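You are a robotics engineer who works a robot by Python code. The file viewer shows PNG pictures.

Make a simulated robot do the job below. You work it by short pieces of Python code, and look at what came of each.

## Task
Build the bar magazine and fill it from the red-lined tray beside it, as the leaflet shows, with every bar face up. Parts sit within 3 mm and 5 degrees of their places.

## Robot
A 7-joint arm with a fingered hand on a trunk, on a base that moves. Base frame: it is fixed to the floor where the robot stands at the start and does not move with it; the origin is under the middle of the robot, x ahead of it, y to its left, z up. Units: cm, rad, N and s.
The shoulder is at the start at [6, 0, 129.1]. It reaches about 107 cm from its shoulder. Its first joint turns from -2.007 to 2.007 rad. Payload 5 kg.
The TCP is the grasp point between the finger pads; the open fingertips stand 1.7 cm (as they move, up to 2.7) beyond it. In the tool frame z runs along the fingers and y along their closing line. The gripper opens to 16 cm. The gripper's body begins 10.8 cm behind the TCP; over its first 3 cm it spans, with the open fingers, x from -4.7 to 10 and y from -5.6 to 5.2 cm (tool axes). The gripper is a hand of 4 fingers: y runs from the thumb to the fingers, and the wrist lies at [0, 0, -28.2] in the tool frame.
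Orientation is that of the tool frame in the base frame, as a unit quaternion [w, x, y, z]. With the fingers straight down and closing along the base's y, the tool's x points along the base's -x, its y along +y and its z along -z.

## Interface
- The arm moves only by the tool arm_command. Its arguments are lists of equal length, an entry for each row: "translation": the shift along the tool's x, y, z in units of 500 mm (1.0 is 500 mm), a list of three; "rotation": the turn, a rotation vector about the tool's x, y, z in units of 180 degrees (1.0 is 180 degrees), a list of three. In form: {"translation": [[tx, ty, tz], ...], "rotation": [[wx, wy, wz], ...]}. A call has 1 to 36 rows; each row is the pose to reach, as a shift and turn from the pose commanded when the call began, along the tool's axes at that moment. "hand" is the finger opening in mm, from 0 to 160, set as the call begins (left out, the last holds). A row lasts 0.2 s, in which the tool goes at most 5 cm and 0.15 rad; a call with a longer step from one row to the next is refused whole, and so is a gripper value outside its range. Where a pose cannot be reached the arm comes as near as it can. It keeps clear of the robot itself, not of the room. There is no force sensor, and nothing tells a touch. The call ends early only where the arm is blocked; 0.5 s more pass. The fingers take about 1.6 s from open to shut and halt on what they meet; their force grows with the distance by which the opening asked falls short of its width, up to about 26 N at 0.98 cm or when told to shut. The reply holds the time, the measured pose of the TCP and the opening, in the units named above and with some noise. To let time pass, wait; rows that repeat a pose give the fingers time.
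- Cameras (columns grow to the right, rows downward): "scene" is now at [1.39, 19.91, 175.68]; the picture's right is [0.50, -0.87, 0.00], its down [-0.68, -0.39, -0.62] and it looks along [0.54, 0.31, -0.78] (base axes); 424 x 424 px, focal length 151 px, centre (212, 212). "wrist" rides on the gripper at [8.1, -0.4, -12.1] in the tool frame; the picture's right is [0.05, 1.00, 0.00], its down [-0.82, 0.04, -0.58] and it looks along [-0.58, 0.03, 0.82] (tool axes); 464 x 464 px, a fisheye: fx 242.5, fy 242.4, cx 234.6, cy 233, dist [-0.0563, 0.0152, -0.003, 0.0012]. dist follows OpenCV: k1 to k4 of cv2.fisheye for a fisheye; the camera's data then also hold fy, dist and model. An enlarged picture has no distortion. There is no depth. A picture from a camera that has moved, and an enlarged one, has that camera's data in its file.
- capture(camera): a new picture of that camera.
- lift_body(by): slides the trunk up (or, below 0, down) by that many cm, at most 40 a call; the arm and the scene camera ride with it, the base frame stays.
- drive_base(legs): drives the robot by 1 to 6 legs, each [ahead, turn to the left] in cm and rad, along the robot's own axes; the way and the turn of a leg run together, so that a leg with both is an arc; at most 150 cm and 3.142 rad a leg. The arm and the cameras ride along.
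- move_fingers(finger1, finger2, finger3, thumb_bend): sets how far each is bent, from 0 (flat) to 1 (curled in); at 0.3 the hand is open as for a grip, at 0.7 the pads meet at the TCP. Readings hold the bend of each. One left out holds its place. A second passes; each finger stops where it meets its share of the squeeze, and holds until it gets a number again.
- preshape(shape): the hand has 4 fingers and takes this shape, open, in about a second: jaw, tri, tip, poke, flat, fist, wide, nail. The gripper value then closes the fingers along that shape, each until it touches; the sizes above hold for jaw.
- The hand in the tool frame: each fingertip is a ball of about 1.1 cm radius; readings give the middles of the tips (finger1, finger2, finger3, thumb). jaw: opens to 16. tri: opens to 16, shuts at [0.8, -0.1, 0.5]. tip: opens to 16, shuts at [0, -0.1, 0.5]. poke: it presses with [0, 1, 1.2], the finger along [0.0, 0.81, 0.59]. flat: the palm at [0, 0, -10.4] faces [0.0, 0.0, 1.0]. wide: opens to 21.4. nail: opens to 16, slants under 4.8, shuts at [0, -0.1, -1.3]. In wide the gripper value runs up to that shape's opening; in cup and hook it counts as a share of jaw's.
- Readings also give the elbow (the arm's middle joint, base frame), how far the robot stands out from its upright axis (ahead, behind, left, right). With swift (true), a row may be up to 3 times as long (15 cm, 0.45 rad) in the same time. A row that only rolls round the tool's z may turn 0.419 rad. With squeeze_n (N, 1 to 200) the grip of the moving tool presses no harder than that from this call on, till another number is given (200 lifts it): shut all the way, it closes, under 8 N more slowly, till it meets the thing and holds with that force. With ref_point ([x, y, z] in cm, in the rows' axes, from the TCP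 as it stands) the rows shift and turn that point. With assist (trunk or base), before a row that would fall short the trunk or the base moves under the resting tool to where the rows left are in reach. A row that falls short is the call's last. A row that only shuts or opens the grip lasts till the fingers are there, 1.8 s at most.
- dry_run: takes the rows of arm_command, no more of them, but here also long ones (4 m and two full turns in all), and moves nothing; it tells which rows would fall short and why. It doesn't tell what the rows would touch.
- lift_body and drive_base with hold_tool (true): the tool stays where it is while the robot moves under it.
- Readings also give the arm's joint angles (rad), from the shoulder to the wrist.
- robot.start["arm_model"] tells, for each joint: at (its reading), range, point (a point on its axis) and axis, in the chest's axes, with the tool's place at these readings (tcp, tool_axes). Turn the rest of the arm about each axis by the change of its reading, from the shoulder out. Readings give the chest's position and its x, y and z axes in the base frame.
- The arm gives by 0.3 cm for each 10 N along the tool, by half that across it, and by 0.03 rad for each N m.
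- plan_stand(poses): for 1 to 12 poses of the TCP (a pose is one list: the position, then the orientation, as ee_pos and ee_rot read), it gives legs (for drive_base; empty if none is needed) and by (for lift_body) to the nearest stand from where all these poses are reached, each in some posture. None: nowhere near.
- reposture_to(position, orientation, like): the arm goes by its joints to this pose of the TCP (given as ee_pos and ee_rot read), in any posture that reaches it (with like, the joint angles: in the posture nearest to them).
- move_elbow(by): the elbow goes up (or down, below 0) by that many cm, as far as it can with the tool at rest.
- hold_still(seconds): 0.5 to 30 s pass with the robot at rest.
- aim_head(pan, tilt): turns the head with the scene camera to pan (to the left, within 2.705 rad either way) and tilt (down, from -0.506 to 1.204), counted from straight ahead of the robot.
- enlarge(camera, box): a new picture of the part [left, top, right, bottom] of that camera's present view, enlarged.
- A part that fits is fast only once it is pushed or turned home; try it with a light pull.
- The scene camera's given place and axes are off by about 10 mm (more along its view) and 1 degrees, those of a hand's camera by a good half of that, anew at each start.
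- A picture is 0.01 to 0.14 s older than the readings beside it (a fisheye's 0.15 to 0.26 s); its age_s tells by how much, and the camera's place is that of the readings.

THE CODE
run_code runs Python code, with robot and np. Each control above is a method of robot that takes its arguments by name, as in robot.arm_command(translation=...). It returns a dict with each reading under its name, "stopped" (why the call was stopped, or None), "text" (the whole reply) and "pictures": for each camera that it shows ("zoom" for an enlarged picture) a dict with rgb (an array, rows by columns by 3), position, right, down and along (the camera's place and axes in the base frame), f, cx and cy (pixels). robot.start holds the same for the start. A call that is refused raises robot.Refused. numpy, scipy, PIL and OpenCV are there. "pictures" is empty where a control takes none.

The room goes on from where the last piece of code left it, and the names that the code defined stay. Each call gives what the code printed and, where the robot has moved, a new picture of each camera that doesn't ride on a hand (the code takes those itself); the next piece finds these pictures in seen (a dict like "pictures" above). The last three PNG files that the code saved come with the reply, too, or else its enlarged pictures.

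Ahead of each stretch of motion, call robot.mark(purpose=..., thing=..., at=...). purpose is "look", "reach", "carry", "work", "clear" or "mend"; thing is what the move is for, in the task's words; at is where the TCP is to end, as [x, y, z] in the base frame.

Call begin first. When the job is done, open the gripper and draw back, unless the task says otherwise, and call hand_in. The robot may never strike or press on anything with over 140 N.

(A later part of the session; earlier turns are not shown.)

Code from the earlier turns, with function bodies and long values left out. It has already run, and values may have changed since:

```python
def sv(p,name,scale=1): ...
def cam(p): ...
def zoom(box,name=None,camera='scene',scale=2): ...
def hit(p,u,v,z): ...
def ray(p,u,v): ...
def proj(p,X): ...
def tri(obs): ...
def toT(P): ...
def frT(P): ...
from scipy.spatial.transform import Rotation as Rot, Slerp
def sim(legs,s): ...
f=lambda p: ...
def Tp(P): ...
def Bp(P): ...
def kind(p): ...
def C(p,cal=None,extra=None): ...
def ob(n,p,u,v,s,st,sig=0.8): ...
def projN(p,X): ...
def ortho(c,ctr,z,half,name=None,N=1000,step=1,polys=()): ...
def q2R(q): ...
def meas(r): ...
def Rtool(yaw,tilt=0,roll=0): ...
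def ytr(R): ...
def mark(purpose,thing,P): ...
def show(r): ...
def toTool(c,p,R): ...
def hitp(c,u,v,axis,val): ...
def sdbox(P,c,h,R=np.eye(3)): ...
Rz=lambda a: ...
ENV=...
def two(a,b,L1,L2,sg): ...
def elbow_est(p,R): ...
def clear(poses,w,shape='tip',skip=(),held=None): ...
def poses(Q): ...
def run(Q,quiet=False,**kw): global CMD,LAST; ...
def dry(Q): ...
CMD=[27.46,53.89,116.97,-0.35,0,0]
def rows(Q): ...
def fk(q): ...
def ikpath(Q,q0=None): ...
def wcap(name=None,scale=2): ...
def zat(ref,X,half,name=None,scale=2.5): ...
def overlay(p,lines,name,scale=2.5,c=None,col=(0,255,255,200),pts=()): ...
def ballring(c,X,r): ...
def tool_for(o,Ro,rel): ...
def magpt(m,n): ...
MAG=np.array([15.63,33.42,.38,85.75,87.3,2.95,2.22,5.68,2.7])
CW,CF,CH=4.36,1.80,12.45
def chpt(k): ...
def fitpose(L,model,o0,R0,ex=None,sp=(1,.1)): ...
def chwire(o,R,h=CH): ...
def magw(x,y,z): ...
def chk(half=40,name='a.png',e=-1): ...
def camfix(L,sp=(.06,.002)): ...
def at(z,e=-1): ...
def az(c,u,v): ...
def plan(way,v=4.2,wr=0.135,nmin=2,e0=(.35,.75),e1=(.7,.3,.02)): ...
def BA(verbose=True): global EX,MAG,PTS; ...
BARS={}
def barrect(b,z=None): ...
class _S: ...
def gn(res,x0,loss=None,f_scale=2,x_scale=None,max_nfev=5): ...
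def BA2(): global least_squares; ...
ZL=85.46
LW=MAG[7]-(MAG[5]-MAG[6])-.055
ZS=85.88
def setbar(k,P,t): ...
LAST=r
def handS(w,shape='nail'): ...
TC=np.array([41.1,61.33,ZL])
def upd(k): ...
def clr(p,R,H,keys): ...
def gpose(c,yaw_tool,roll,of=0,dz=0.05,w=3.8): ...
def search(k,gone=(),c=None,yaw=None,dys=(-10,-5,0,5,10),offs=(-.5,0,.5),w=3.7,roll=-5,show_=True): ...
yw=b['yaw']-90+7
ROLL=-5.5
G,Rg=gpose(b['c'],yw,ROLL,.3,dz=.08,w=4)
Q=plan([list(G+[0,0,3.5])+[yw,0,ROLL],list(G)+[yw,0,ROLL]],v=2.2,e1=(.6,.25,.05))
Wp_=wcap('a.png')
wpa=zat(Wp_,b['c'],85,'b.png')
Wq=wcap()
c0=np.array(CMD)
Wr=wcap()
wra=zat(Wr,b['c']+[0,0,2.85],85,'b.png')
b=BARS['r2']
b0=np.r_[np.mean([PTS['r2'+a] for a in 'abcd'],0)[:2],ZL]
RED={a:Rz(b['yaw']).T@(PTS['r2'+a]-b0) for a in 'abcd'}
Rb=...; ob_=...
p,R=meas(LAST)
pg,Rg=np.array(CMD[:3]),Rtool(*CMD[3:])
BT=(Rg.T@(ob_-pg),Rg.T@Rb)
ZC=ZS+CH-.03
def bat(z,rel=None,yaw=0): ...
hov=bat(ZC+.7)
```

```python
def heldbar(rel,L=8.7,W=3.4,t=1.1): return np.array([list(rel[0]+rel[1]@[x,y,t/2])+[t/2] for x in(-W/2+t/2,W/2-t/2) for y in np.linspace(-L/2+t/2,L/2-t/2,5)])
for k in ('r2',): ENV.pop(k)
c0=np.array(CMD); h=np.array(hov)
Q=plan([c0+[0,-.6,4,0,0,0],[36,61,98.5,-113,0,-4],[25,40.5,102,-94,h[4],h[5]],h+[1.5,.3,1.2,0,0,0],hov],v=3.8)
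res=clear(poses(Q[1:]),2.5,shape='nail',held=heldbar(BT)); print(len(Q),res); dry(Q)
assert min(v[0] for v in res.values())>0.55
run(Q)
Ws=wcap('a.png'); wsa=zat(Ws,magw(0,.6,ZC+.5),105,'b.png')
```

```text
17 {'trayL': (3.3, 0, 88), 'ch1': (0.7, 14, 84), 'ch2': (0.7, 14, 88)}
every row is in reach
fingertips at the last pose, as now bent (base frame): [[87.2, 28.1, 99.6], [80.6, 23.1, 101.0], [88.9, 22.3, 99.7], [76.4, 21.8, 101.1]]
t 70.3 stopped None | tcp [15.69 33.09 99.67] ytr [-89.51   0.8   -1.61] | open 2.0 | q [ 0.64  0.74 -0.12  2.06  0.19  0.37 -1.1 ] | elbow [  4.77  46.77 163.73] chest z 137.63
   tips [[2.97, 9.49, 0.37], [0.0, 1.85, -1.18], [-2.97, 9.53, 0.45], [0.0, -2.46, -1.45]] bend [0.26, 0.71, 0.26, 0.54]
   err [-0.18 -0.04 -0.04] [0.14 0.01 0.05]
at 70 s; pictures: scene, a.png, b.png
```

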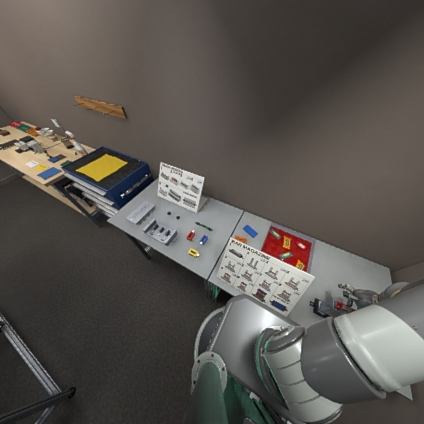

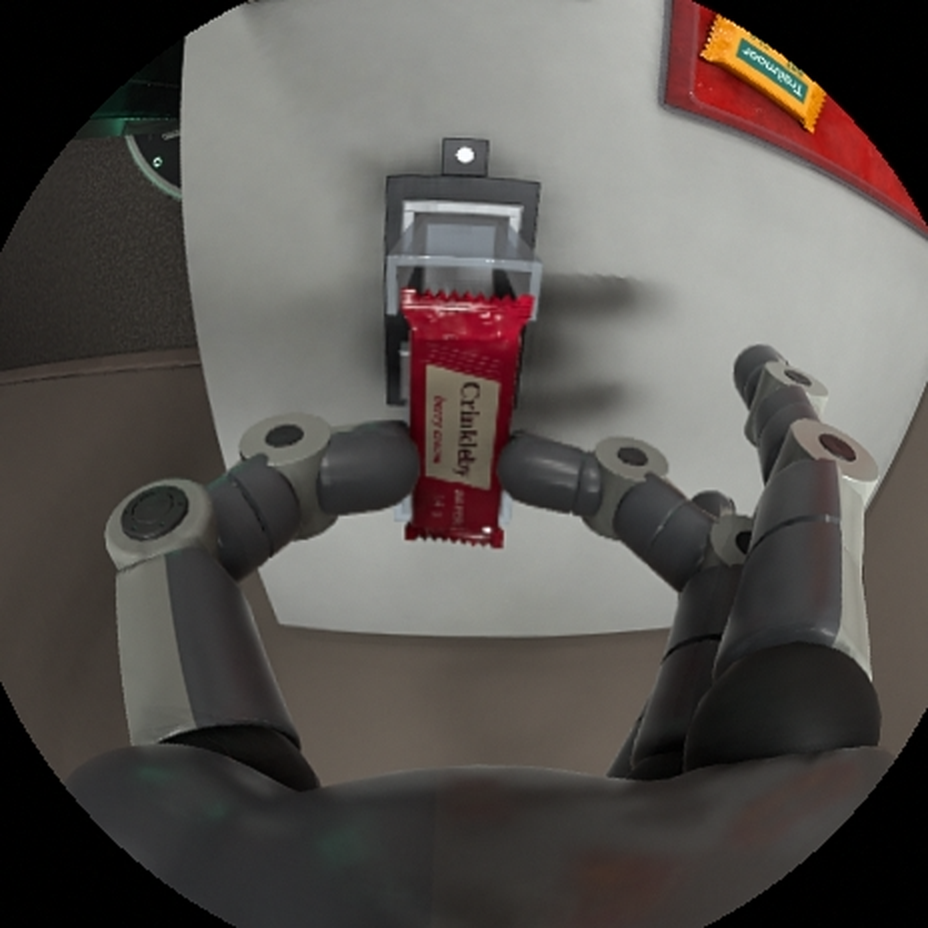

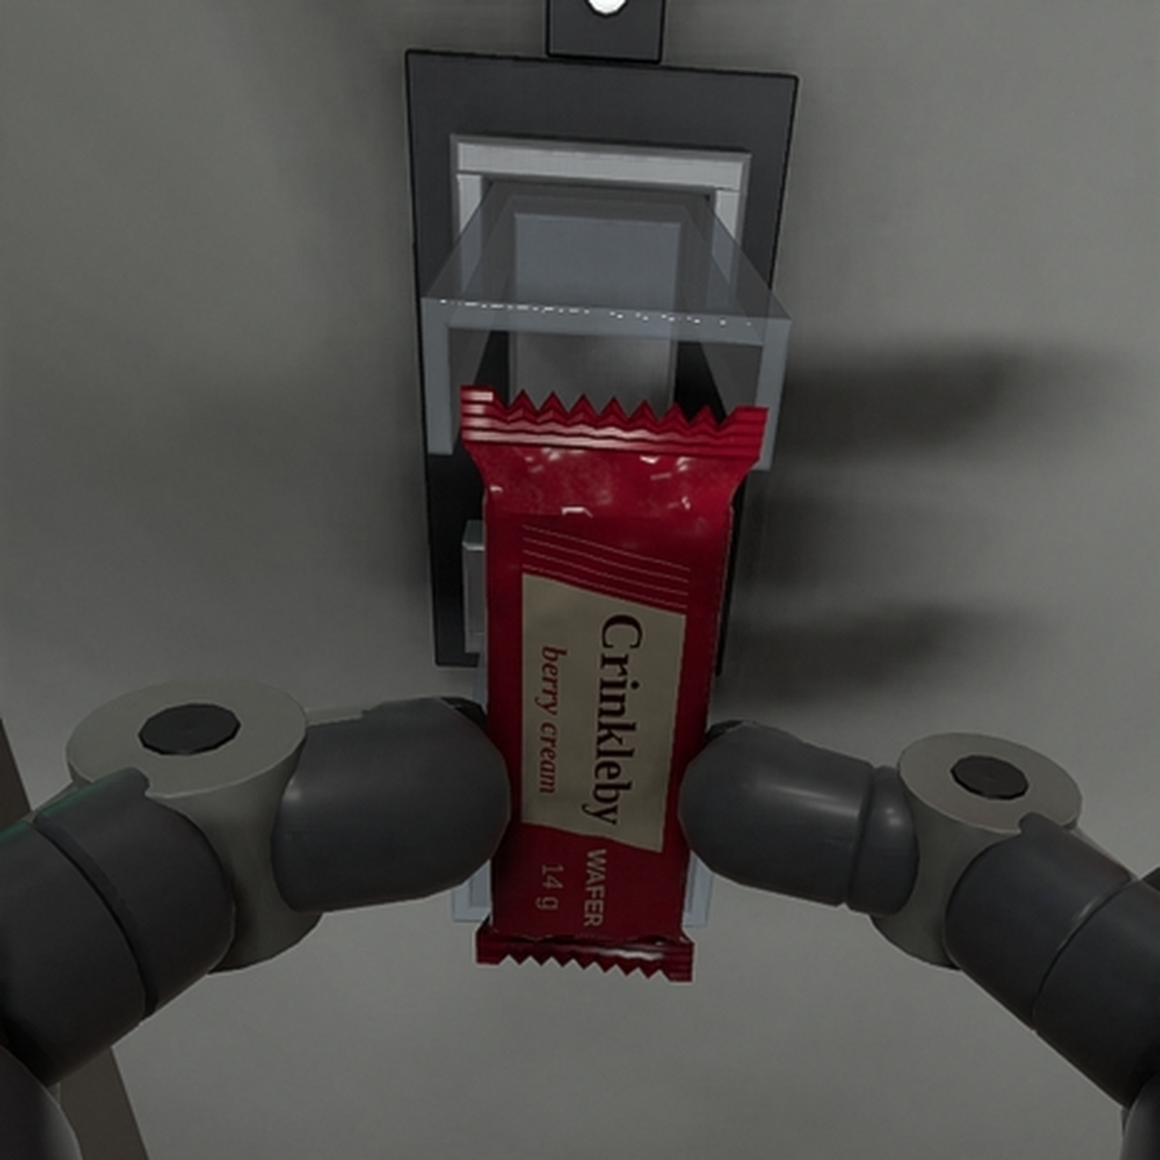

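```python
def settops():
    for e,n in((1,'L'),(-1,'R')):
        for s,m in((1,'B'),(-1,'F')):
            PTS[n+'w'+m]=magw(s*CW/2,e*LW,ZC); PTS[n+'f'+m]=magw(s*CW/2,e*(LW-CF),ZC)
settops()
ex=camfix([(wsa,2.5,k,u,v) for k,(u,v) in dict(LwF=(421,297),LwB=(791,320),LfF=(429,453),LfB=(771,471),RwF=(454,920),RwB=(706,926),oc_F_L=(450,135),oc_B_L=(751,154)).items()],sp=(.15,.006))
L=[(wsa,2.5,a,u,v) for a,(u,v) in zip('abcd',[(461,385),(769,408),(691,981),(477,963)])]
ob_,Rb=fitpose(L,lambda k:RED[k],magw(0,0,ZC+.7),Rz(MAG[2]),ex,sp=(.3,.02))
def inmag(X): return Rz(MAG[2]).T@(np.array(X)-[MAG[0],MAG[1],0])
print(inmag(ob_),Rot.from_matrix(Rz(MAG[2]).T@Rb).as_euler('ZYX',degrees=True)); print([inmag(ob_+Rb@RED[k]) for k in 'abcd'],'inner',CW/2-.3,LW-.3)
zs=zat(seen['scene'],magw(0,0,95),30,'a.png')
```

```text
camfix [-0.01  0.16  0.06] [-0.02  0.03 -0.24] res [ 0.1  0.7  0.4 -0.4  0.   0.1 -0.1 -0.6 -0.7 -0.  -0.1  0.2  0.1  0.1  0.  -0. ]
res px [ 0.1  0.1 -0.1 -0.   0.3  0.1 -0.3 -0.2] sd [0.01 0.03 0.05] [0.41 0.63 0.14]
[ 0.07 -0.06 99.18] [-0.03  0.36  0.15]
[array([-1.61,  4.31, 99.64]), array([ 1.77,  4.28, 99.83]), array([  1.76,  -4.46, 100.03]), array([-1.63, -4.39, 99.8 ])] inner 1.8800000000000001 4.594169335910469
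at 70 s; pictures: a.png
```

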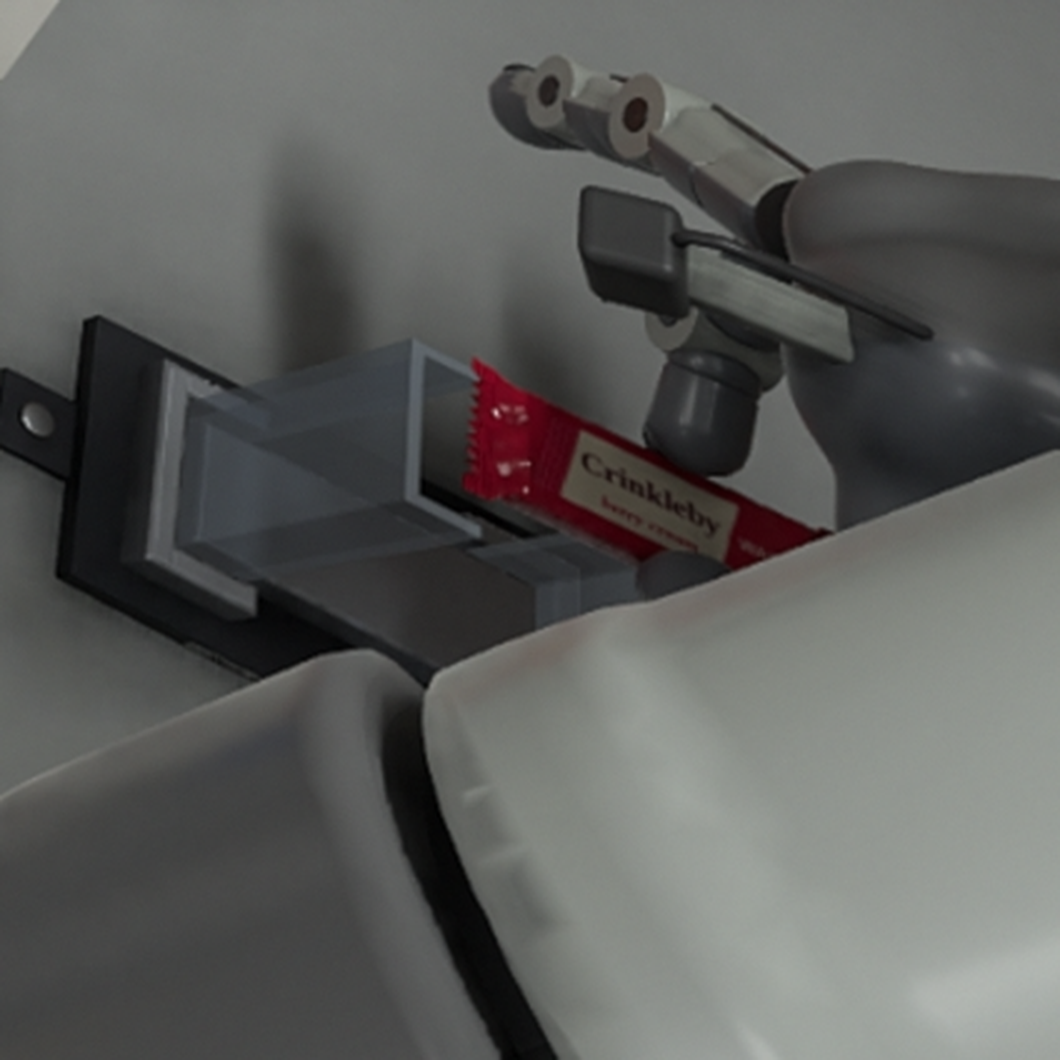

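```python
pg,Rg=np.array(CMD[:3]),Rtool(*CMD[3:]); BT=(Rg.T@(ob_-pg),Rg.T@Rb)
run([bat(z) for z in (98.7,98.0,97.2,96.4,96.0,95.95)])
Wt=wcap(); wta=zat(Wt,magw(0,.6,96.9),110)
def showbar(w,model,rel,name):
    p,R=np.array(CMD[:3]),Rtool(*CMD[3:]); overlay(w,[[p+R@(rel[0]+rel[1]@model[k]) for k in 'abcda']],name)
showbar(wta,RED,BT,'a.png')
print(clear(poses([bat(87.7)]),2.5,shape='nail'))
```

```text
t 71.8 stopped None | tcp [15.72 33.14 96.5 ] ytr [-89.52   1.23  -1.79] | open 2.0 | q [ 0.67  0.81 -0.09  2.05  0.21  0.29 -1.09] | elbow [  5.54  45.35 161.19] chest z 137.63
   tips [[2.97, 9.49, 0.37], [0.0, 1.85, -1.18], [-2.97, 9.53, 0.45], [0.0, -2.46, -1.45]] bend [0.26, 0.71, 0.26, 0.54]
   err [-0.07 -0.05  0.02] [-0.15  0.19  0.01]
{'table': (3.4, 0, 59), 'mag': (0.8, 0, 59), 'ch1': (0.2, 0, 30), 'ch2': (0.2, 0, 0)}
at 72 s; pictures: scene, a.png
```

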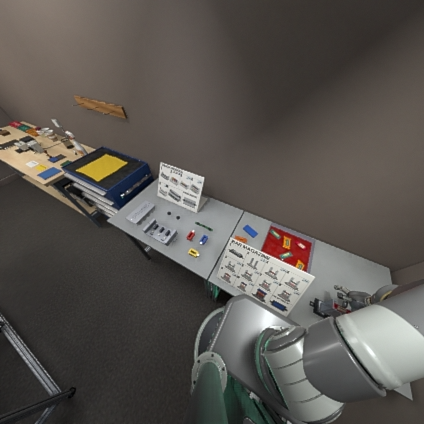

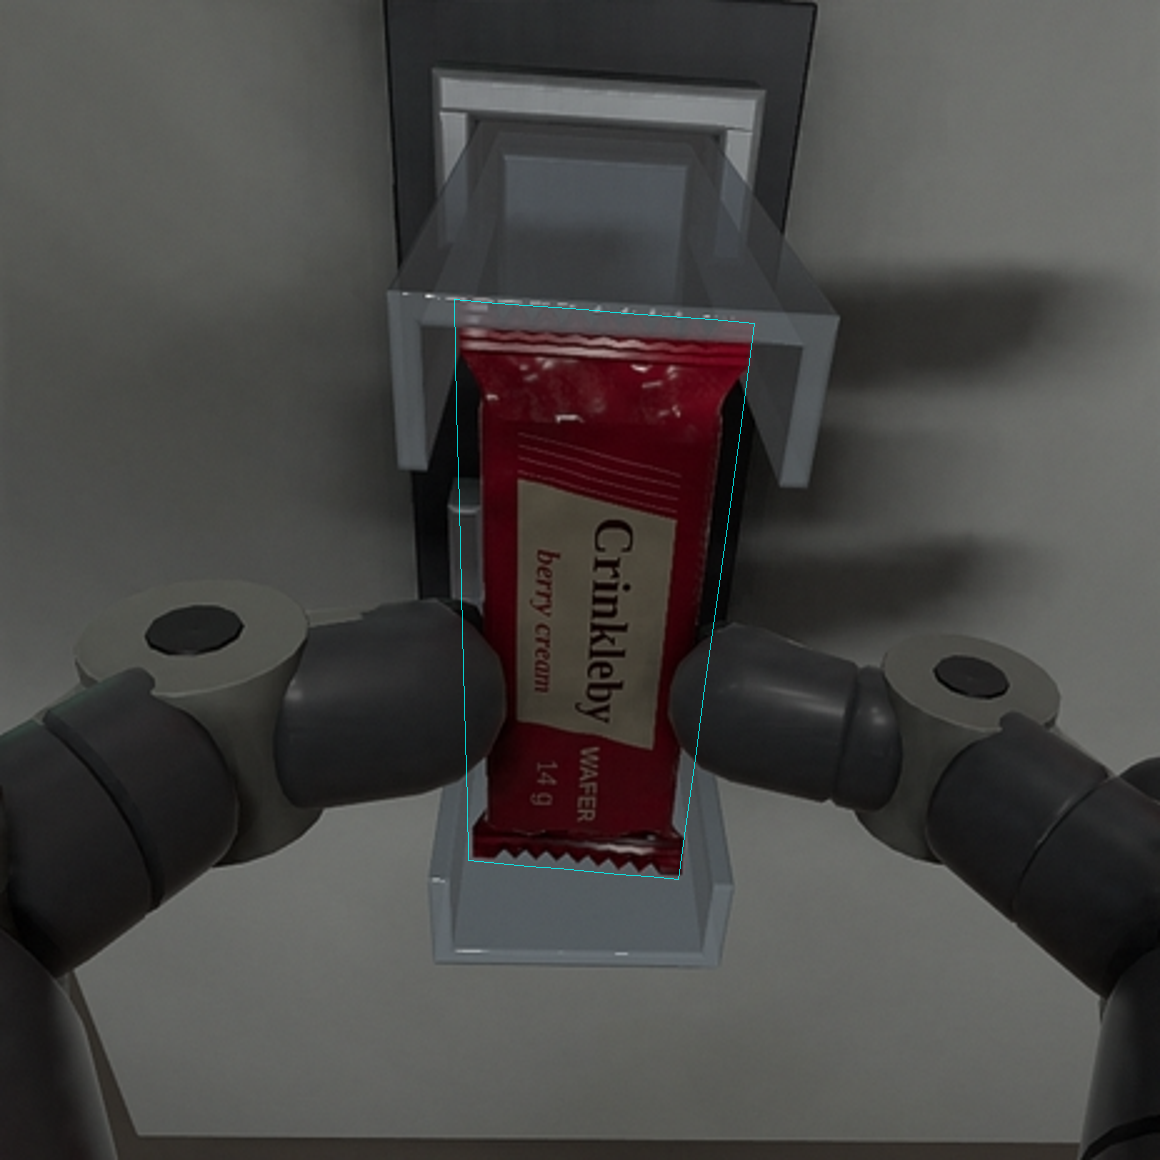

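```python
run(plan([bat(87.85)],v=2.2,e1=(.6,.25,.05)))
Wu=wcap('a.png'); zs=zat(seen['scene'],magw(0,0,94),30,'b.png')
```

```text
t 73.7 stopped None | tcp [15.66 33.05 88.45] ytr [-89.52   1.23  -1.79] | open 2.04 | q [ 0.71  1.02 -0.04  1.96  0.24  0.16 -1.07] | elbow [  7.57  41.8  154.9 ] chest z 137.63
   tips [[3.01, 9.4, 0.39], [0.0, 1.85, -1.18], [-3.0, 9.35, 0.48], [0.06, -2.6, -1.35]] bend [0.27, 0.71, 0.27, 0.54]
   err [-0.13 -0.15  0.07] [-0.15  0.19  0.01]
at 74 s; pictures: scene, a.png, b.png
```

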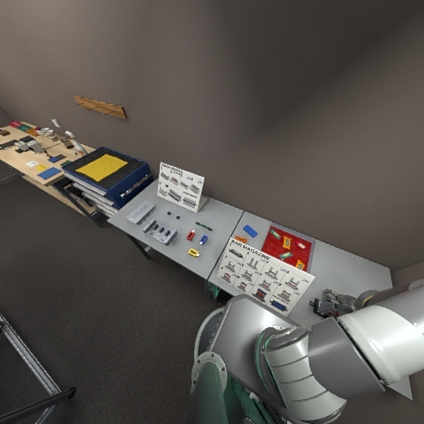

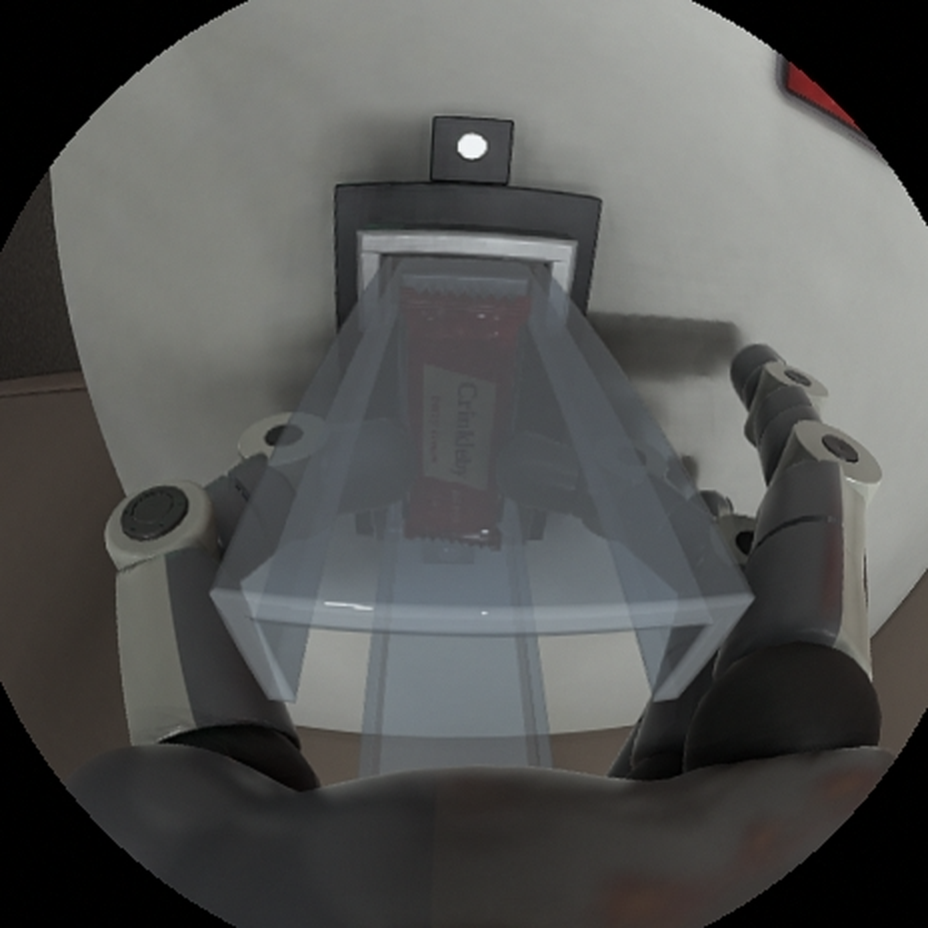

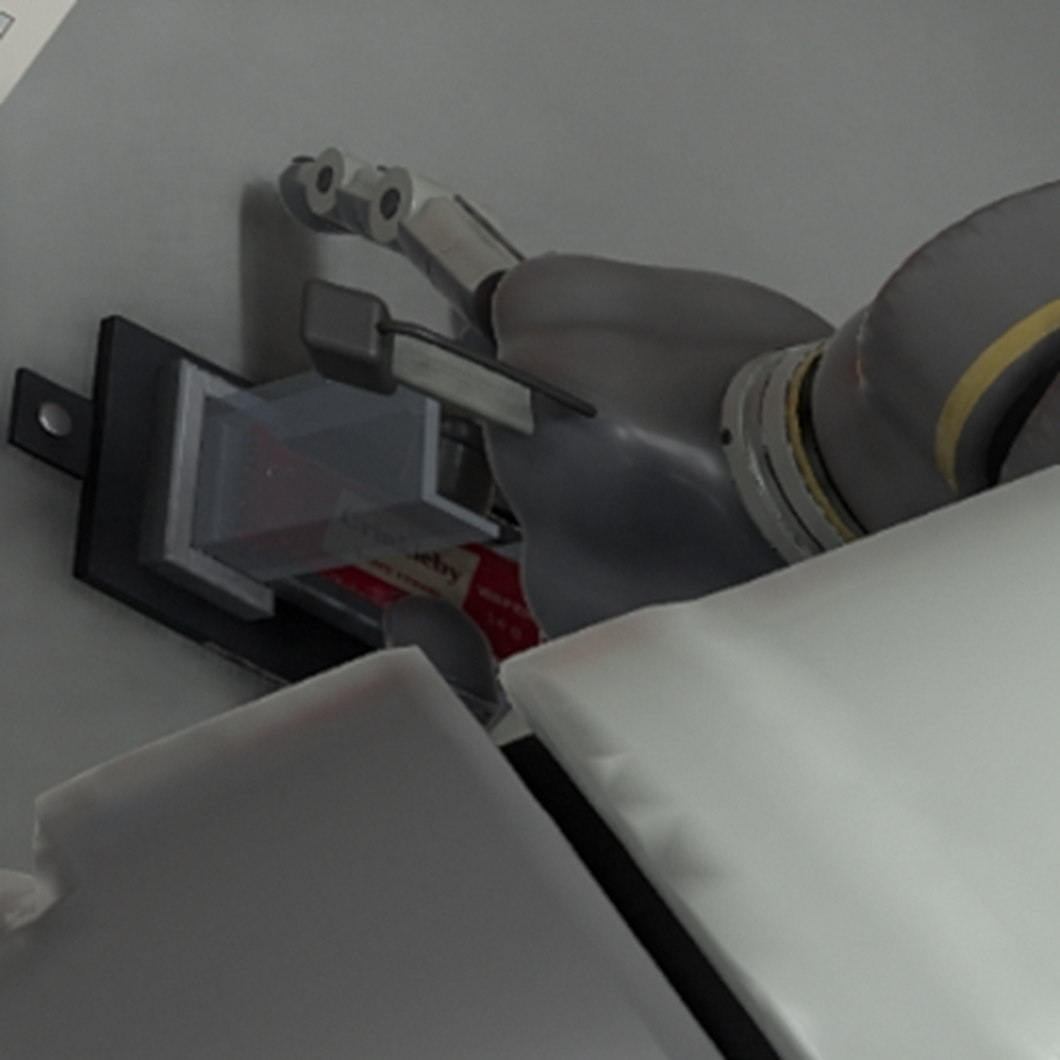

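```python
run([bat(87.6),bat(87.52)])
mark('clear','first red bar in the magazine',magw(0,0,101))
run([CMD],hand=39,squeeze_n=20)
Wv=wcap(); wva=zat(Wv,magw(0,.6,88.3),85); overlay(wva,[[magw(0,0,87.4)+Rz(MAG[2])@RED[k] for k in 'abcda']],'a.png')
zs=zat(seen['scene'],[43,61.3,86],30)
ortho(C(zs,extra=EX['S1']),TC[:2],86.1,17,'b.png',step=2,polys=[barrect(v) for k,v in BARS.items() if k in ENV])
```

```text
t 74.4 stopped None | tcp [15.73 32.95 88.14] ytr [-89.52   1.23  -1.79] | open 2.08 | q [ 0.71  1.02 -0.04  1.95  0.24  0.15 -1.06] | elbow [  7.85  41.59 154.25] chest z 137.64
   tips [[3.01, 9.4, 0.39], [0.0, 1.85, -1.18], [-3.0, 9.35, 0.48], [-0.01, -2.47, -1.35]] bend [0.27, 0.71, 0.27, 0.54]
   err [-0.06 -0.24  0.09] [-0.15  0.19  0.01]
t 76.1 stopped None | tcp [15.73 33.03 88.11] ytr [-89.52   1.23  -1.79] | open 3.9 | q [ 0.71  1.02 -0.04  1.95  0.24  0.15 -1.06] | elbow [  7.85  41.59 154.25] chest z 137.63
   tips [[3.02, 12.52, -1.5], [0.0, 3.01, -1.22], [-3.05, 12.36, -1.4], [0.05, -3.29, -1.36]] bend [0.01, 0.65, 0.02, 0.5]
   err [-0.06 -0.17  0.06] [-0.15  0.19  0.01]
at 76 s; pictures: scene, a.png, b.png
```

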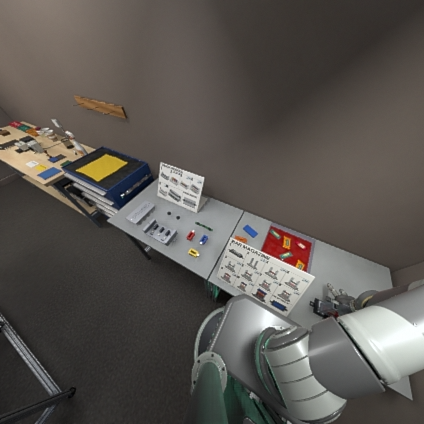

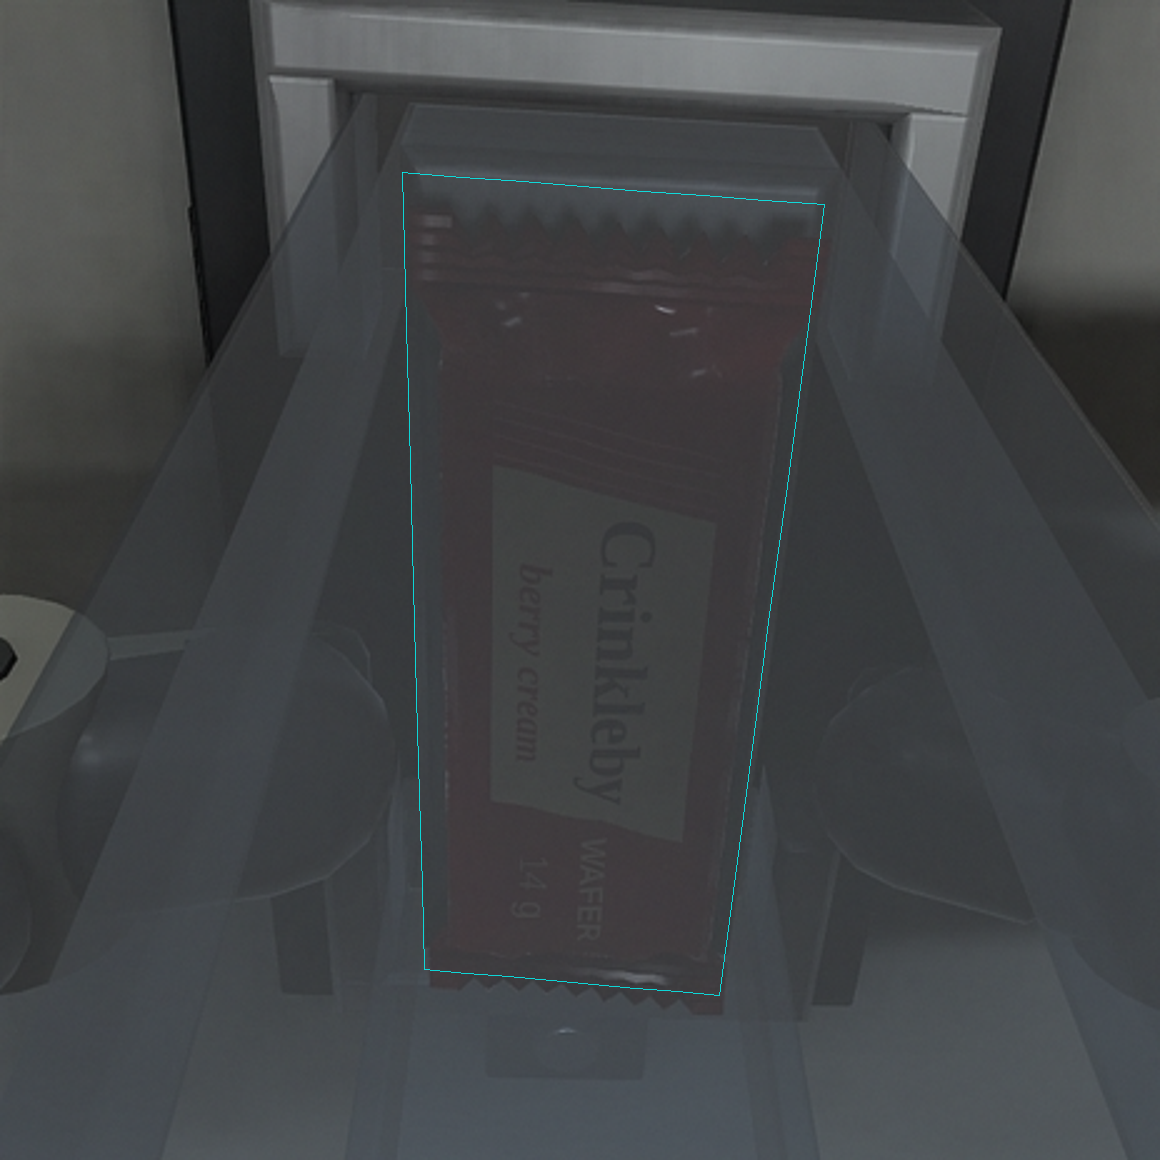

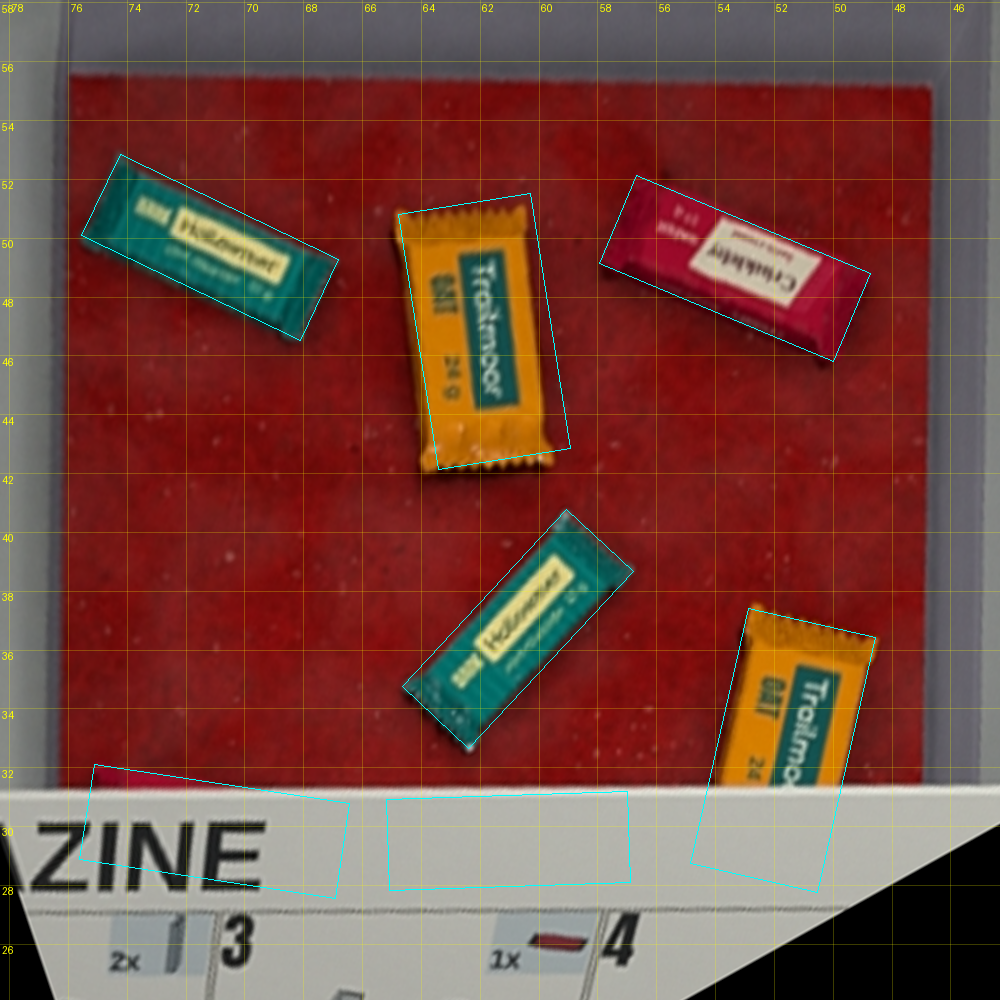

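```python
wvb=zat(Wv,magw(0,1.8,88),105); im=np.array(wvb['rgb']).astype(float); im=np.clip((im-35)*3.0,0,255); q=dict(wvb); q['rgb']=im; sv(q,'a.png',2.5)
BARS['o2']['c']=BARS['o2']['c']+[-.15,.35,0]; BARS['o2']['yaw']+=-3; upd('o2')
search('g2',roll=-5.5); search('g2',roll=-3.5)
```

```text
g2 yaw -43 plain (0.51, 'g1') best (0.76, 'o1', 5, 0)
g2 yaw 137 plain (-1.29, 'trayF') best (0.33, 'o1', 10, -0.5)
g2 yaw -43 plain (0.33, 'g3') best (0.85, 'o1', 10, -0.5)
g2 yaw 137 plain (-1.26, 'trayF') best (0.0, 'o1', 10, 0)
at 76 s; pictures: a.png
```

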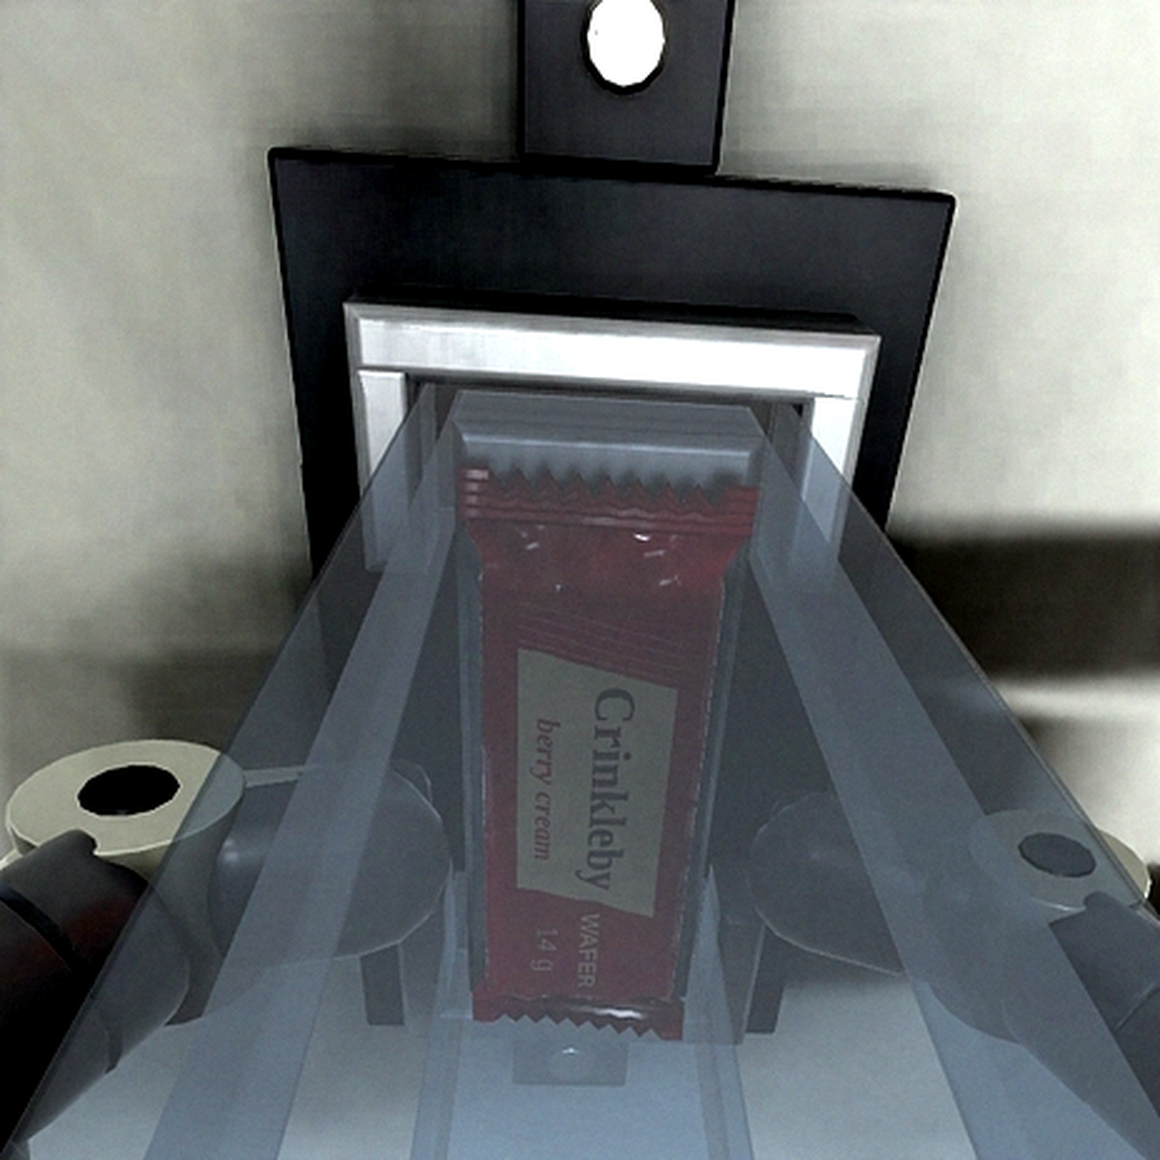

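```python
ex=camfix([(wvb,2.5,k,u,v) for k,(u,v) in dict(oc_F_L=(343,303),oc_B_L=(881,337),co_F_L=(366,571),co_B_L=(836,593),oc_B_R=(744,1043)).items()]+[(Wv,2,'scrL',472,146)][:0],sp=(.15,.005))
L=[(wvb,2.5,a,u,v) for a,(u,v) in zip('abcd',[(462,469),(759,489),(681,1038),(473,1021)])]
o_,R_=fitpose(L,lambda k:RED[k],magw(0,0,87.4),Rz(MAG[2]),ex,sp=(.3,.005)); print(inmag(o_),Rot.from_matrix(Rz(MAG[2]).T@R_).as_euler('ZYX',degrees=True))
b=BARS['g2']; yw=b['yaw']-90+2; ROLL=-5
G,Rg=gpose(b['c'],yw,ROLL,0,dz=.0,w=3.9)
c0=np.array(CMD)
def out_path(c0,rest): 
    return plan([np.r_[c0[:2],95,c0[3:]],np.r_[c0[:2],100.2,c0[3:]]]+rest,v=3.8)
Q=out_path(c0,[[24,39,103,-80,0,-3],[34,56,99,yw-8,0,ROLL],list(G+[0,0,5.5])+[yw,0,ROLL]])
res=clear(poses(Q),3.9,shape='nail'); print(len(Q),res,clear(poses(Q[4:]),3.9,shape='nail')); dry(Q)
```

```text
camfix [-0.08  0.12 -0.04] [-0.05  0.07  0.04] res [ 0.2  0.1  0.4 -0.6  0.3  0.2 -1.6 -0.   0.   0.4]
res px [-0.1 -0.7 -0.3  0.6  0.2  0.4  0.3 -0.3] sd [0.01 0.02 0.04] [0.25 0.28 0.13]
[-0.02 -0.19 87.37] [-0.11  0.15  0.05]
17 {'table': (4.5, 0, 59), 'trayL': (4.6, 16, 14), 'mag': (1.9, 0, 59), 'ch1': (1.0, 0, 30), 'ch2': (0.9, 0, 0), 'g2': (4.9, 16, 59), 'o1': (4.7, 16, 54)} {'trayL': (4.6, 12, 14), 'ch2': (4.0, 0, 59), 'g2': (4.9, 12, 59), 'o1': (4.7, 12, 54)}
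every row is in reach
fingertips at the last pose, as now bent (base frame): [[94.1, 67.2, 93.9], [92.8, 57.4, 92.7], [99.5, 64.6, 93.8], [90.1, 51.7, 92.4]]
at 76 s; pictures: scene
```

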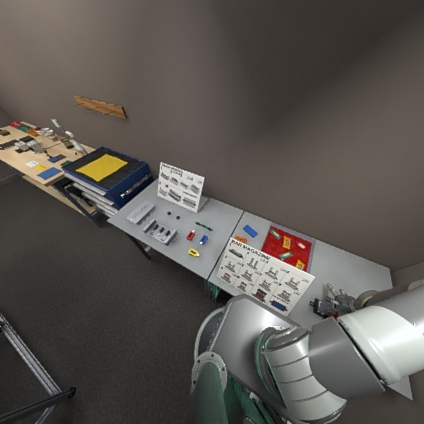

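```python
mark('reach','first green bar',G)
run(Q)
Ww=wcap('a.png'); wwa=zat(Ww,b['c'],70,'b.png')
ortho(C(wwa),b['c'][:2],b['c'][2]+.1,6,'c.png',polys=[barrect(b)])
```

```text
t 79.8 stopped None | tcp [36.73 60.75 91.21] ytr [-41.04   0.17  -4.97] | open 3.9 | q [ 0.15  1.03  0.06  1.72 -0.04  0.4  -1.14] | elbow [ 16.18  59.59 153.98] chest z 137.62
   tips [[3.02, 12.52, -1.5], [0.0, 3.01, -1.22], [-3.0, 12.55, -1.5], [0.05, -3.29, -1.36]] bend [0.01, 0.65, 0.02, 0.5]
   err [-0.07 -0.07 -0.04] [-0.13 -0.11 -0.15]
at 80 s; pictures: scene, a.png, b.png, c.png
```

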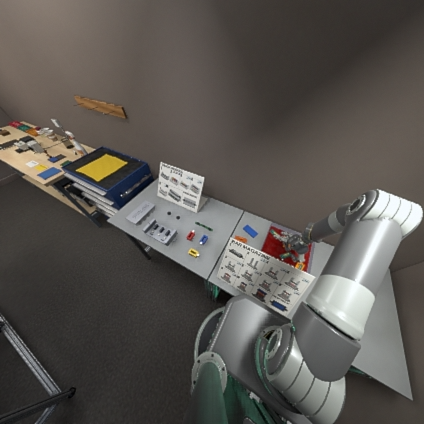

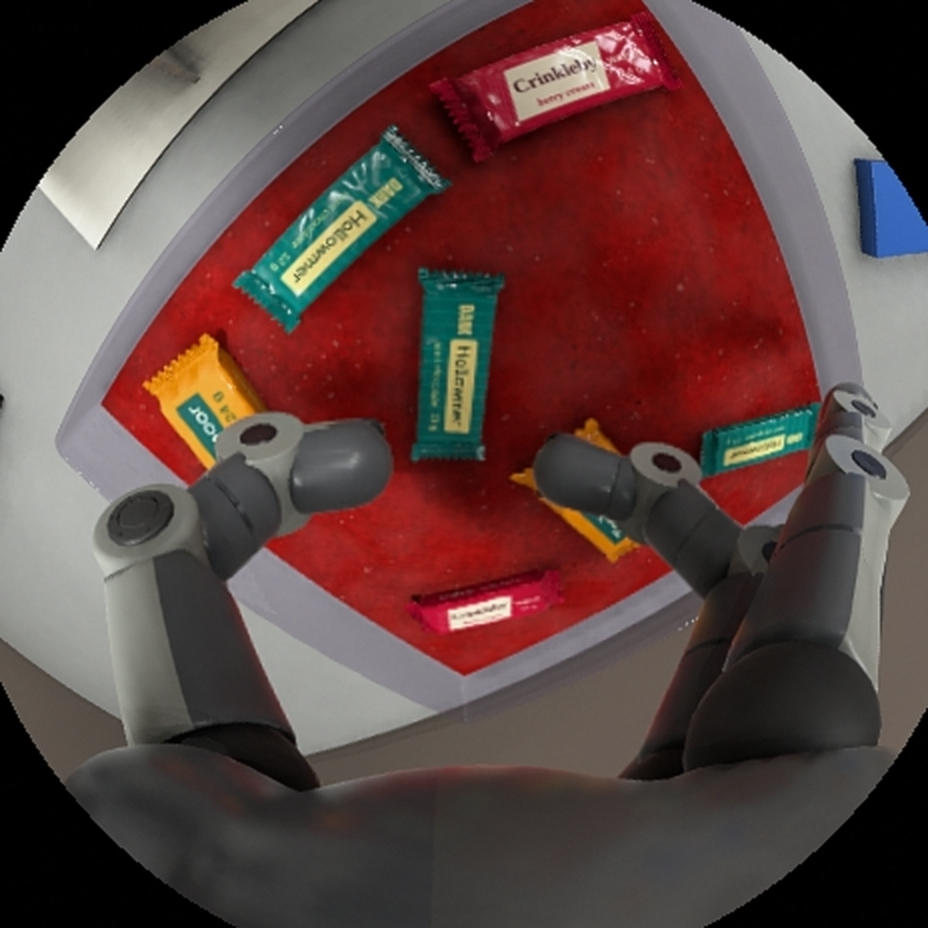

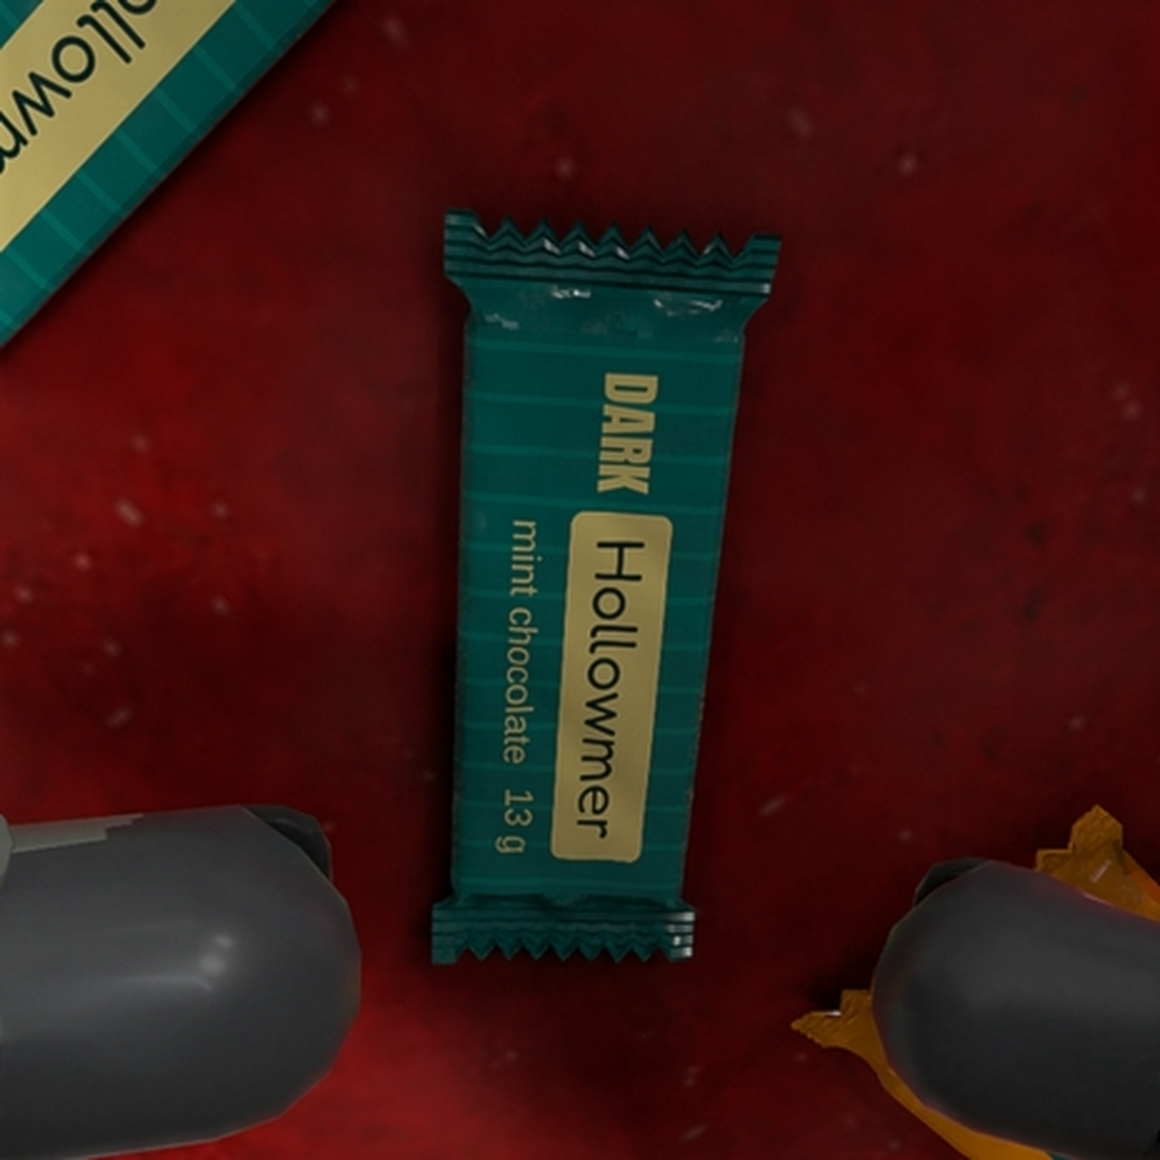

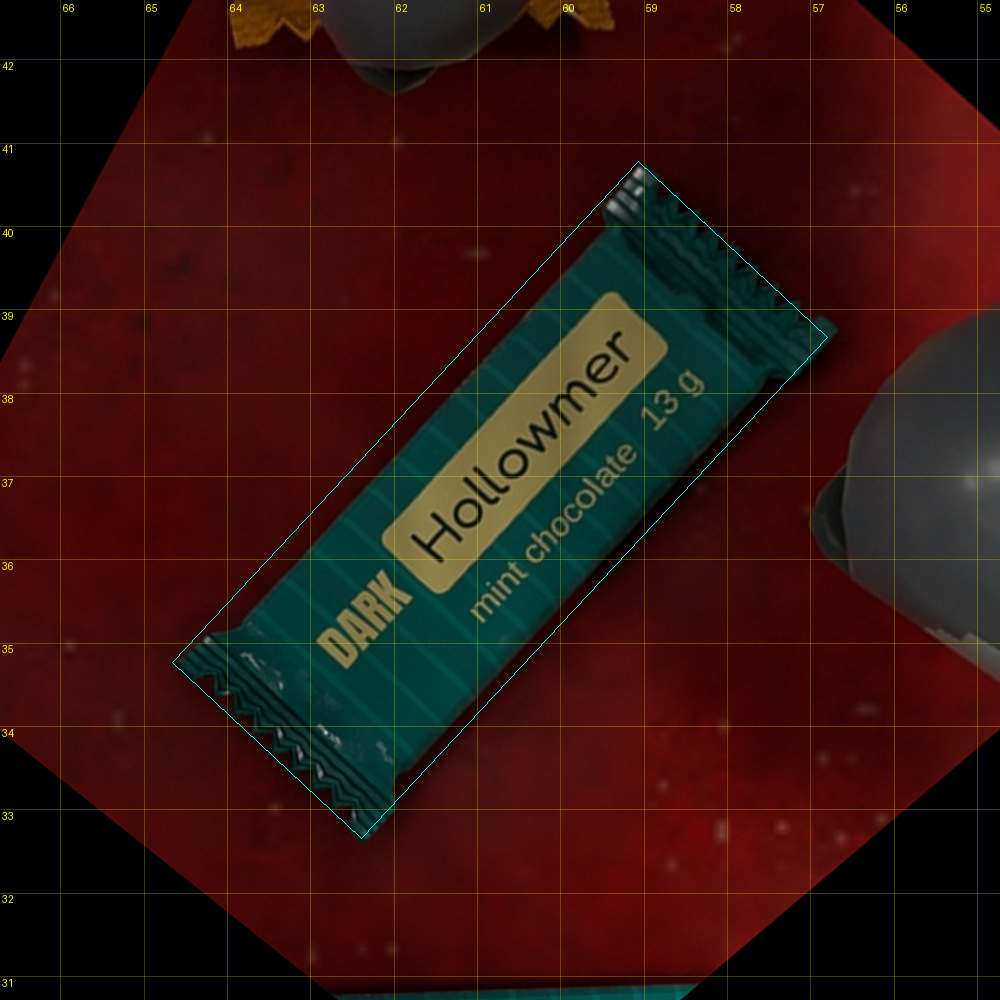

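```python
wwb=zat(Ww,BARS['r1']['c'],75,'c.png'); wwc=zat(Ww,BARS['g1']['c'],70); wwd=zat(Ww,BARS['r3']['c'],48)
b0=np.r_[np.mean([PTS['g2'+a] for a in 'abcd'],0)[:2],ZL]
GRN={a:Rz(b['yaw']).T@(PTS['g2'+a]-b0) for a in 'abcd'}; print(GRN)
ROLL=-4; G,Rg=gpose(b['c'],yw,ROLL,0,dz=.0,w=3.9)
Q=plan([list(G)+[yw,0,ROLL]],v=2.2,e1=(.6,.25,.05)); print(clear(poses(Q),3.9,shape='nail',skip=('table',)))
run(Q)
Wx=wcap(); wxa=zat(Wx,b['c'],85,'a.png')
run([CMD],hand=16,squeeze_n=8)
c0=np.array(CMD)
mark('carry','first green bar into the magazine',magw(0,0,89.2))
run([c0+[0,0,d,0,0,0] for d in (.6,1.4,2.2,2.8,2.85)])
Wy=wcap(); wya=zat(Wy,b['c']+[0,0,2.85],85,'b.png')
```

```text
{'a': array([1.55, 4.11, 0.7 ]), 'b': array([-1.57,  4.1 ,  0.53]), 'c': array([ 1.54, -4.07,  0.46]), 'd': array([-1.53, -4.14,  0.67])}
{'trayF': (3.9, 5, 49), 'trayL': (2.8, 2, 14), 'g1': (0.7, 5, 54), 'g2': (0.4, 5, 29), 'g3': (0.4, 5, 44), 'o1': (0.9, 5, 53), 'o2': (1.0, 5, 24)}
t 81.5 stopped None | tcp [36.7  60.81 85.81] ytr [-40.7    0.14  -4.14] | open 3.91 | q [ 0.14  1.16  0.05  1.64 -0.04  0.35 -1.12] | elbow [ 17.99  59.68 149.65] chest z 137.62
   tips [[3.02, 12.52, -1.5], [0.0, 3.01, -1.22], [-3.0, 12.55, -1.5], [0.05, -3.29, -1.36]] bend [0.01, 0.65, 0.02, 0.5]
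   err [-0.1  -0.01  0.1 ] [ 0.02 -0.2   0.19]
t 83.2 stopped None | tcp [36.71 60.82 85.83] ytr [-40.81  -0.02  -3.76] | open 1.83 | q [ 0.13  1.16  0.04  1.63 -0.04  0.36 -1.11] | elbow [ 18.18  60.01 149.26] chest z 137.62
   tips [[3.07, 11.3, -0.52], [-0.05, 1.89, -1.26], [-3.0, 11.29, -0.63], [-0.07, -2.37, -1.33]] bend [0.12, 0.71, 0.12, 0.55]
   err [-0.09  0.    0.12] [-0.17  0.17  0.08]
t 84.5 stopped None | tcp [36.7  60.84 88.62] ytr [-40.81  -0.04  -3.87] | open 1.78 | q [ 0.13  1.09  0.04  1.68 -0.05  0.39 -1.12] | elbow [ 17.52  60.09 151.95] chest z 137.62
   tips [[3.01, 9.67, 0.41], [-0.05, 1.89, -1.26], [-3.01, 9.61, 0.42], [-0.07, -2.37, -1.33]] bend [0.25, 0.71, 0.25, 0.55]
   err [-0.09  0.02  0.06] [-0.07  0.12  0.08]
at 84 s; pictures: scene, c.png, a.png, b.png
```

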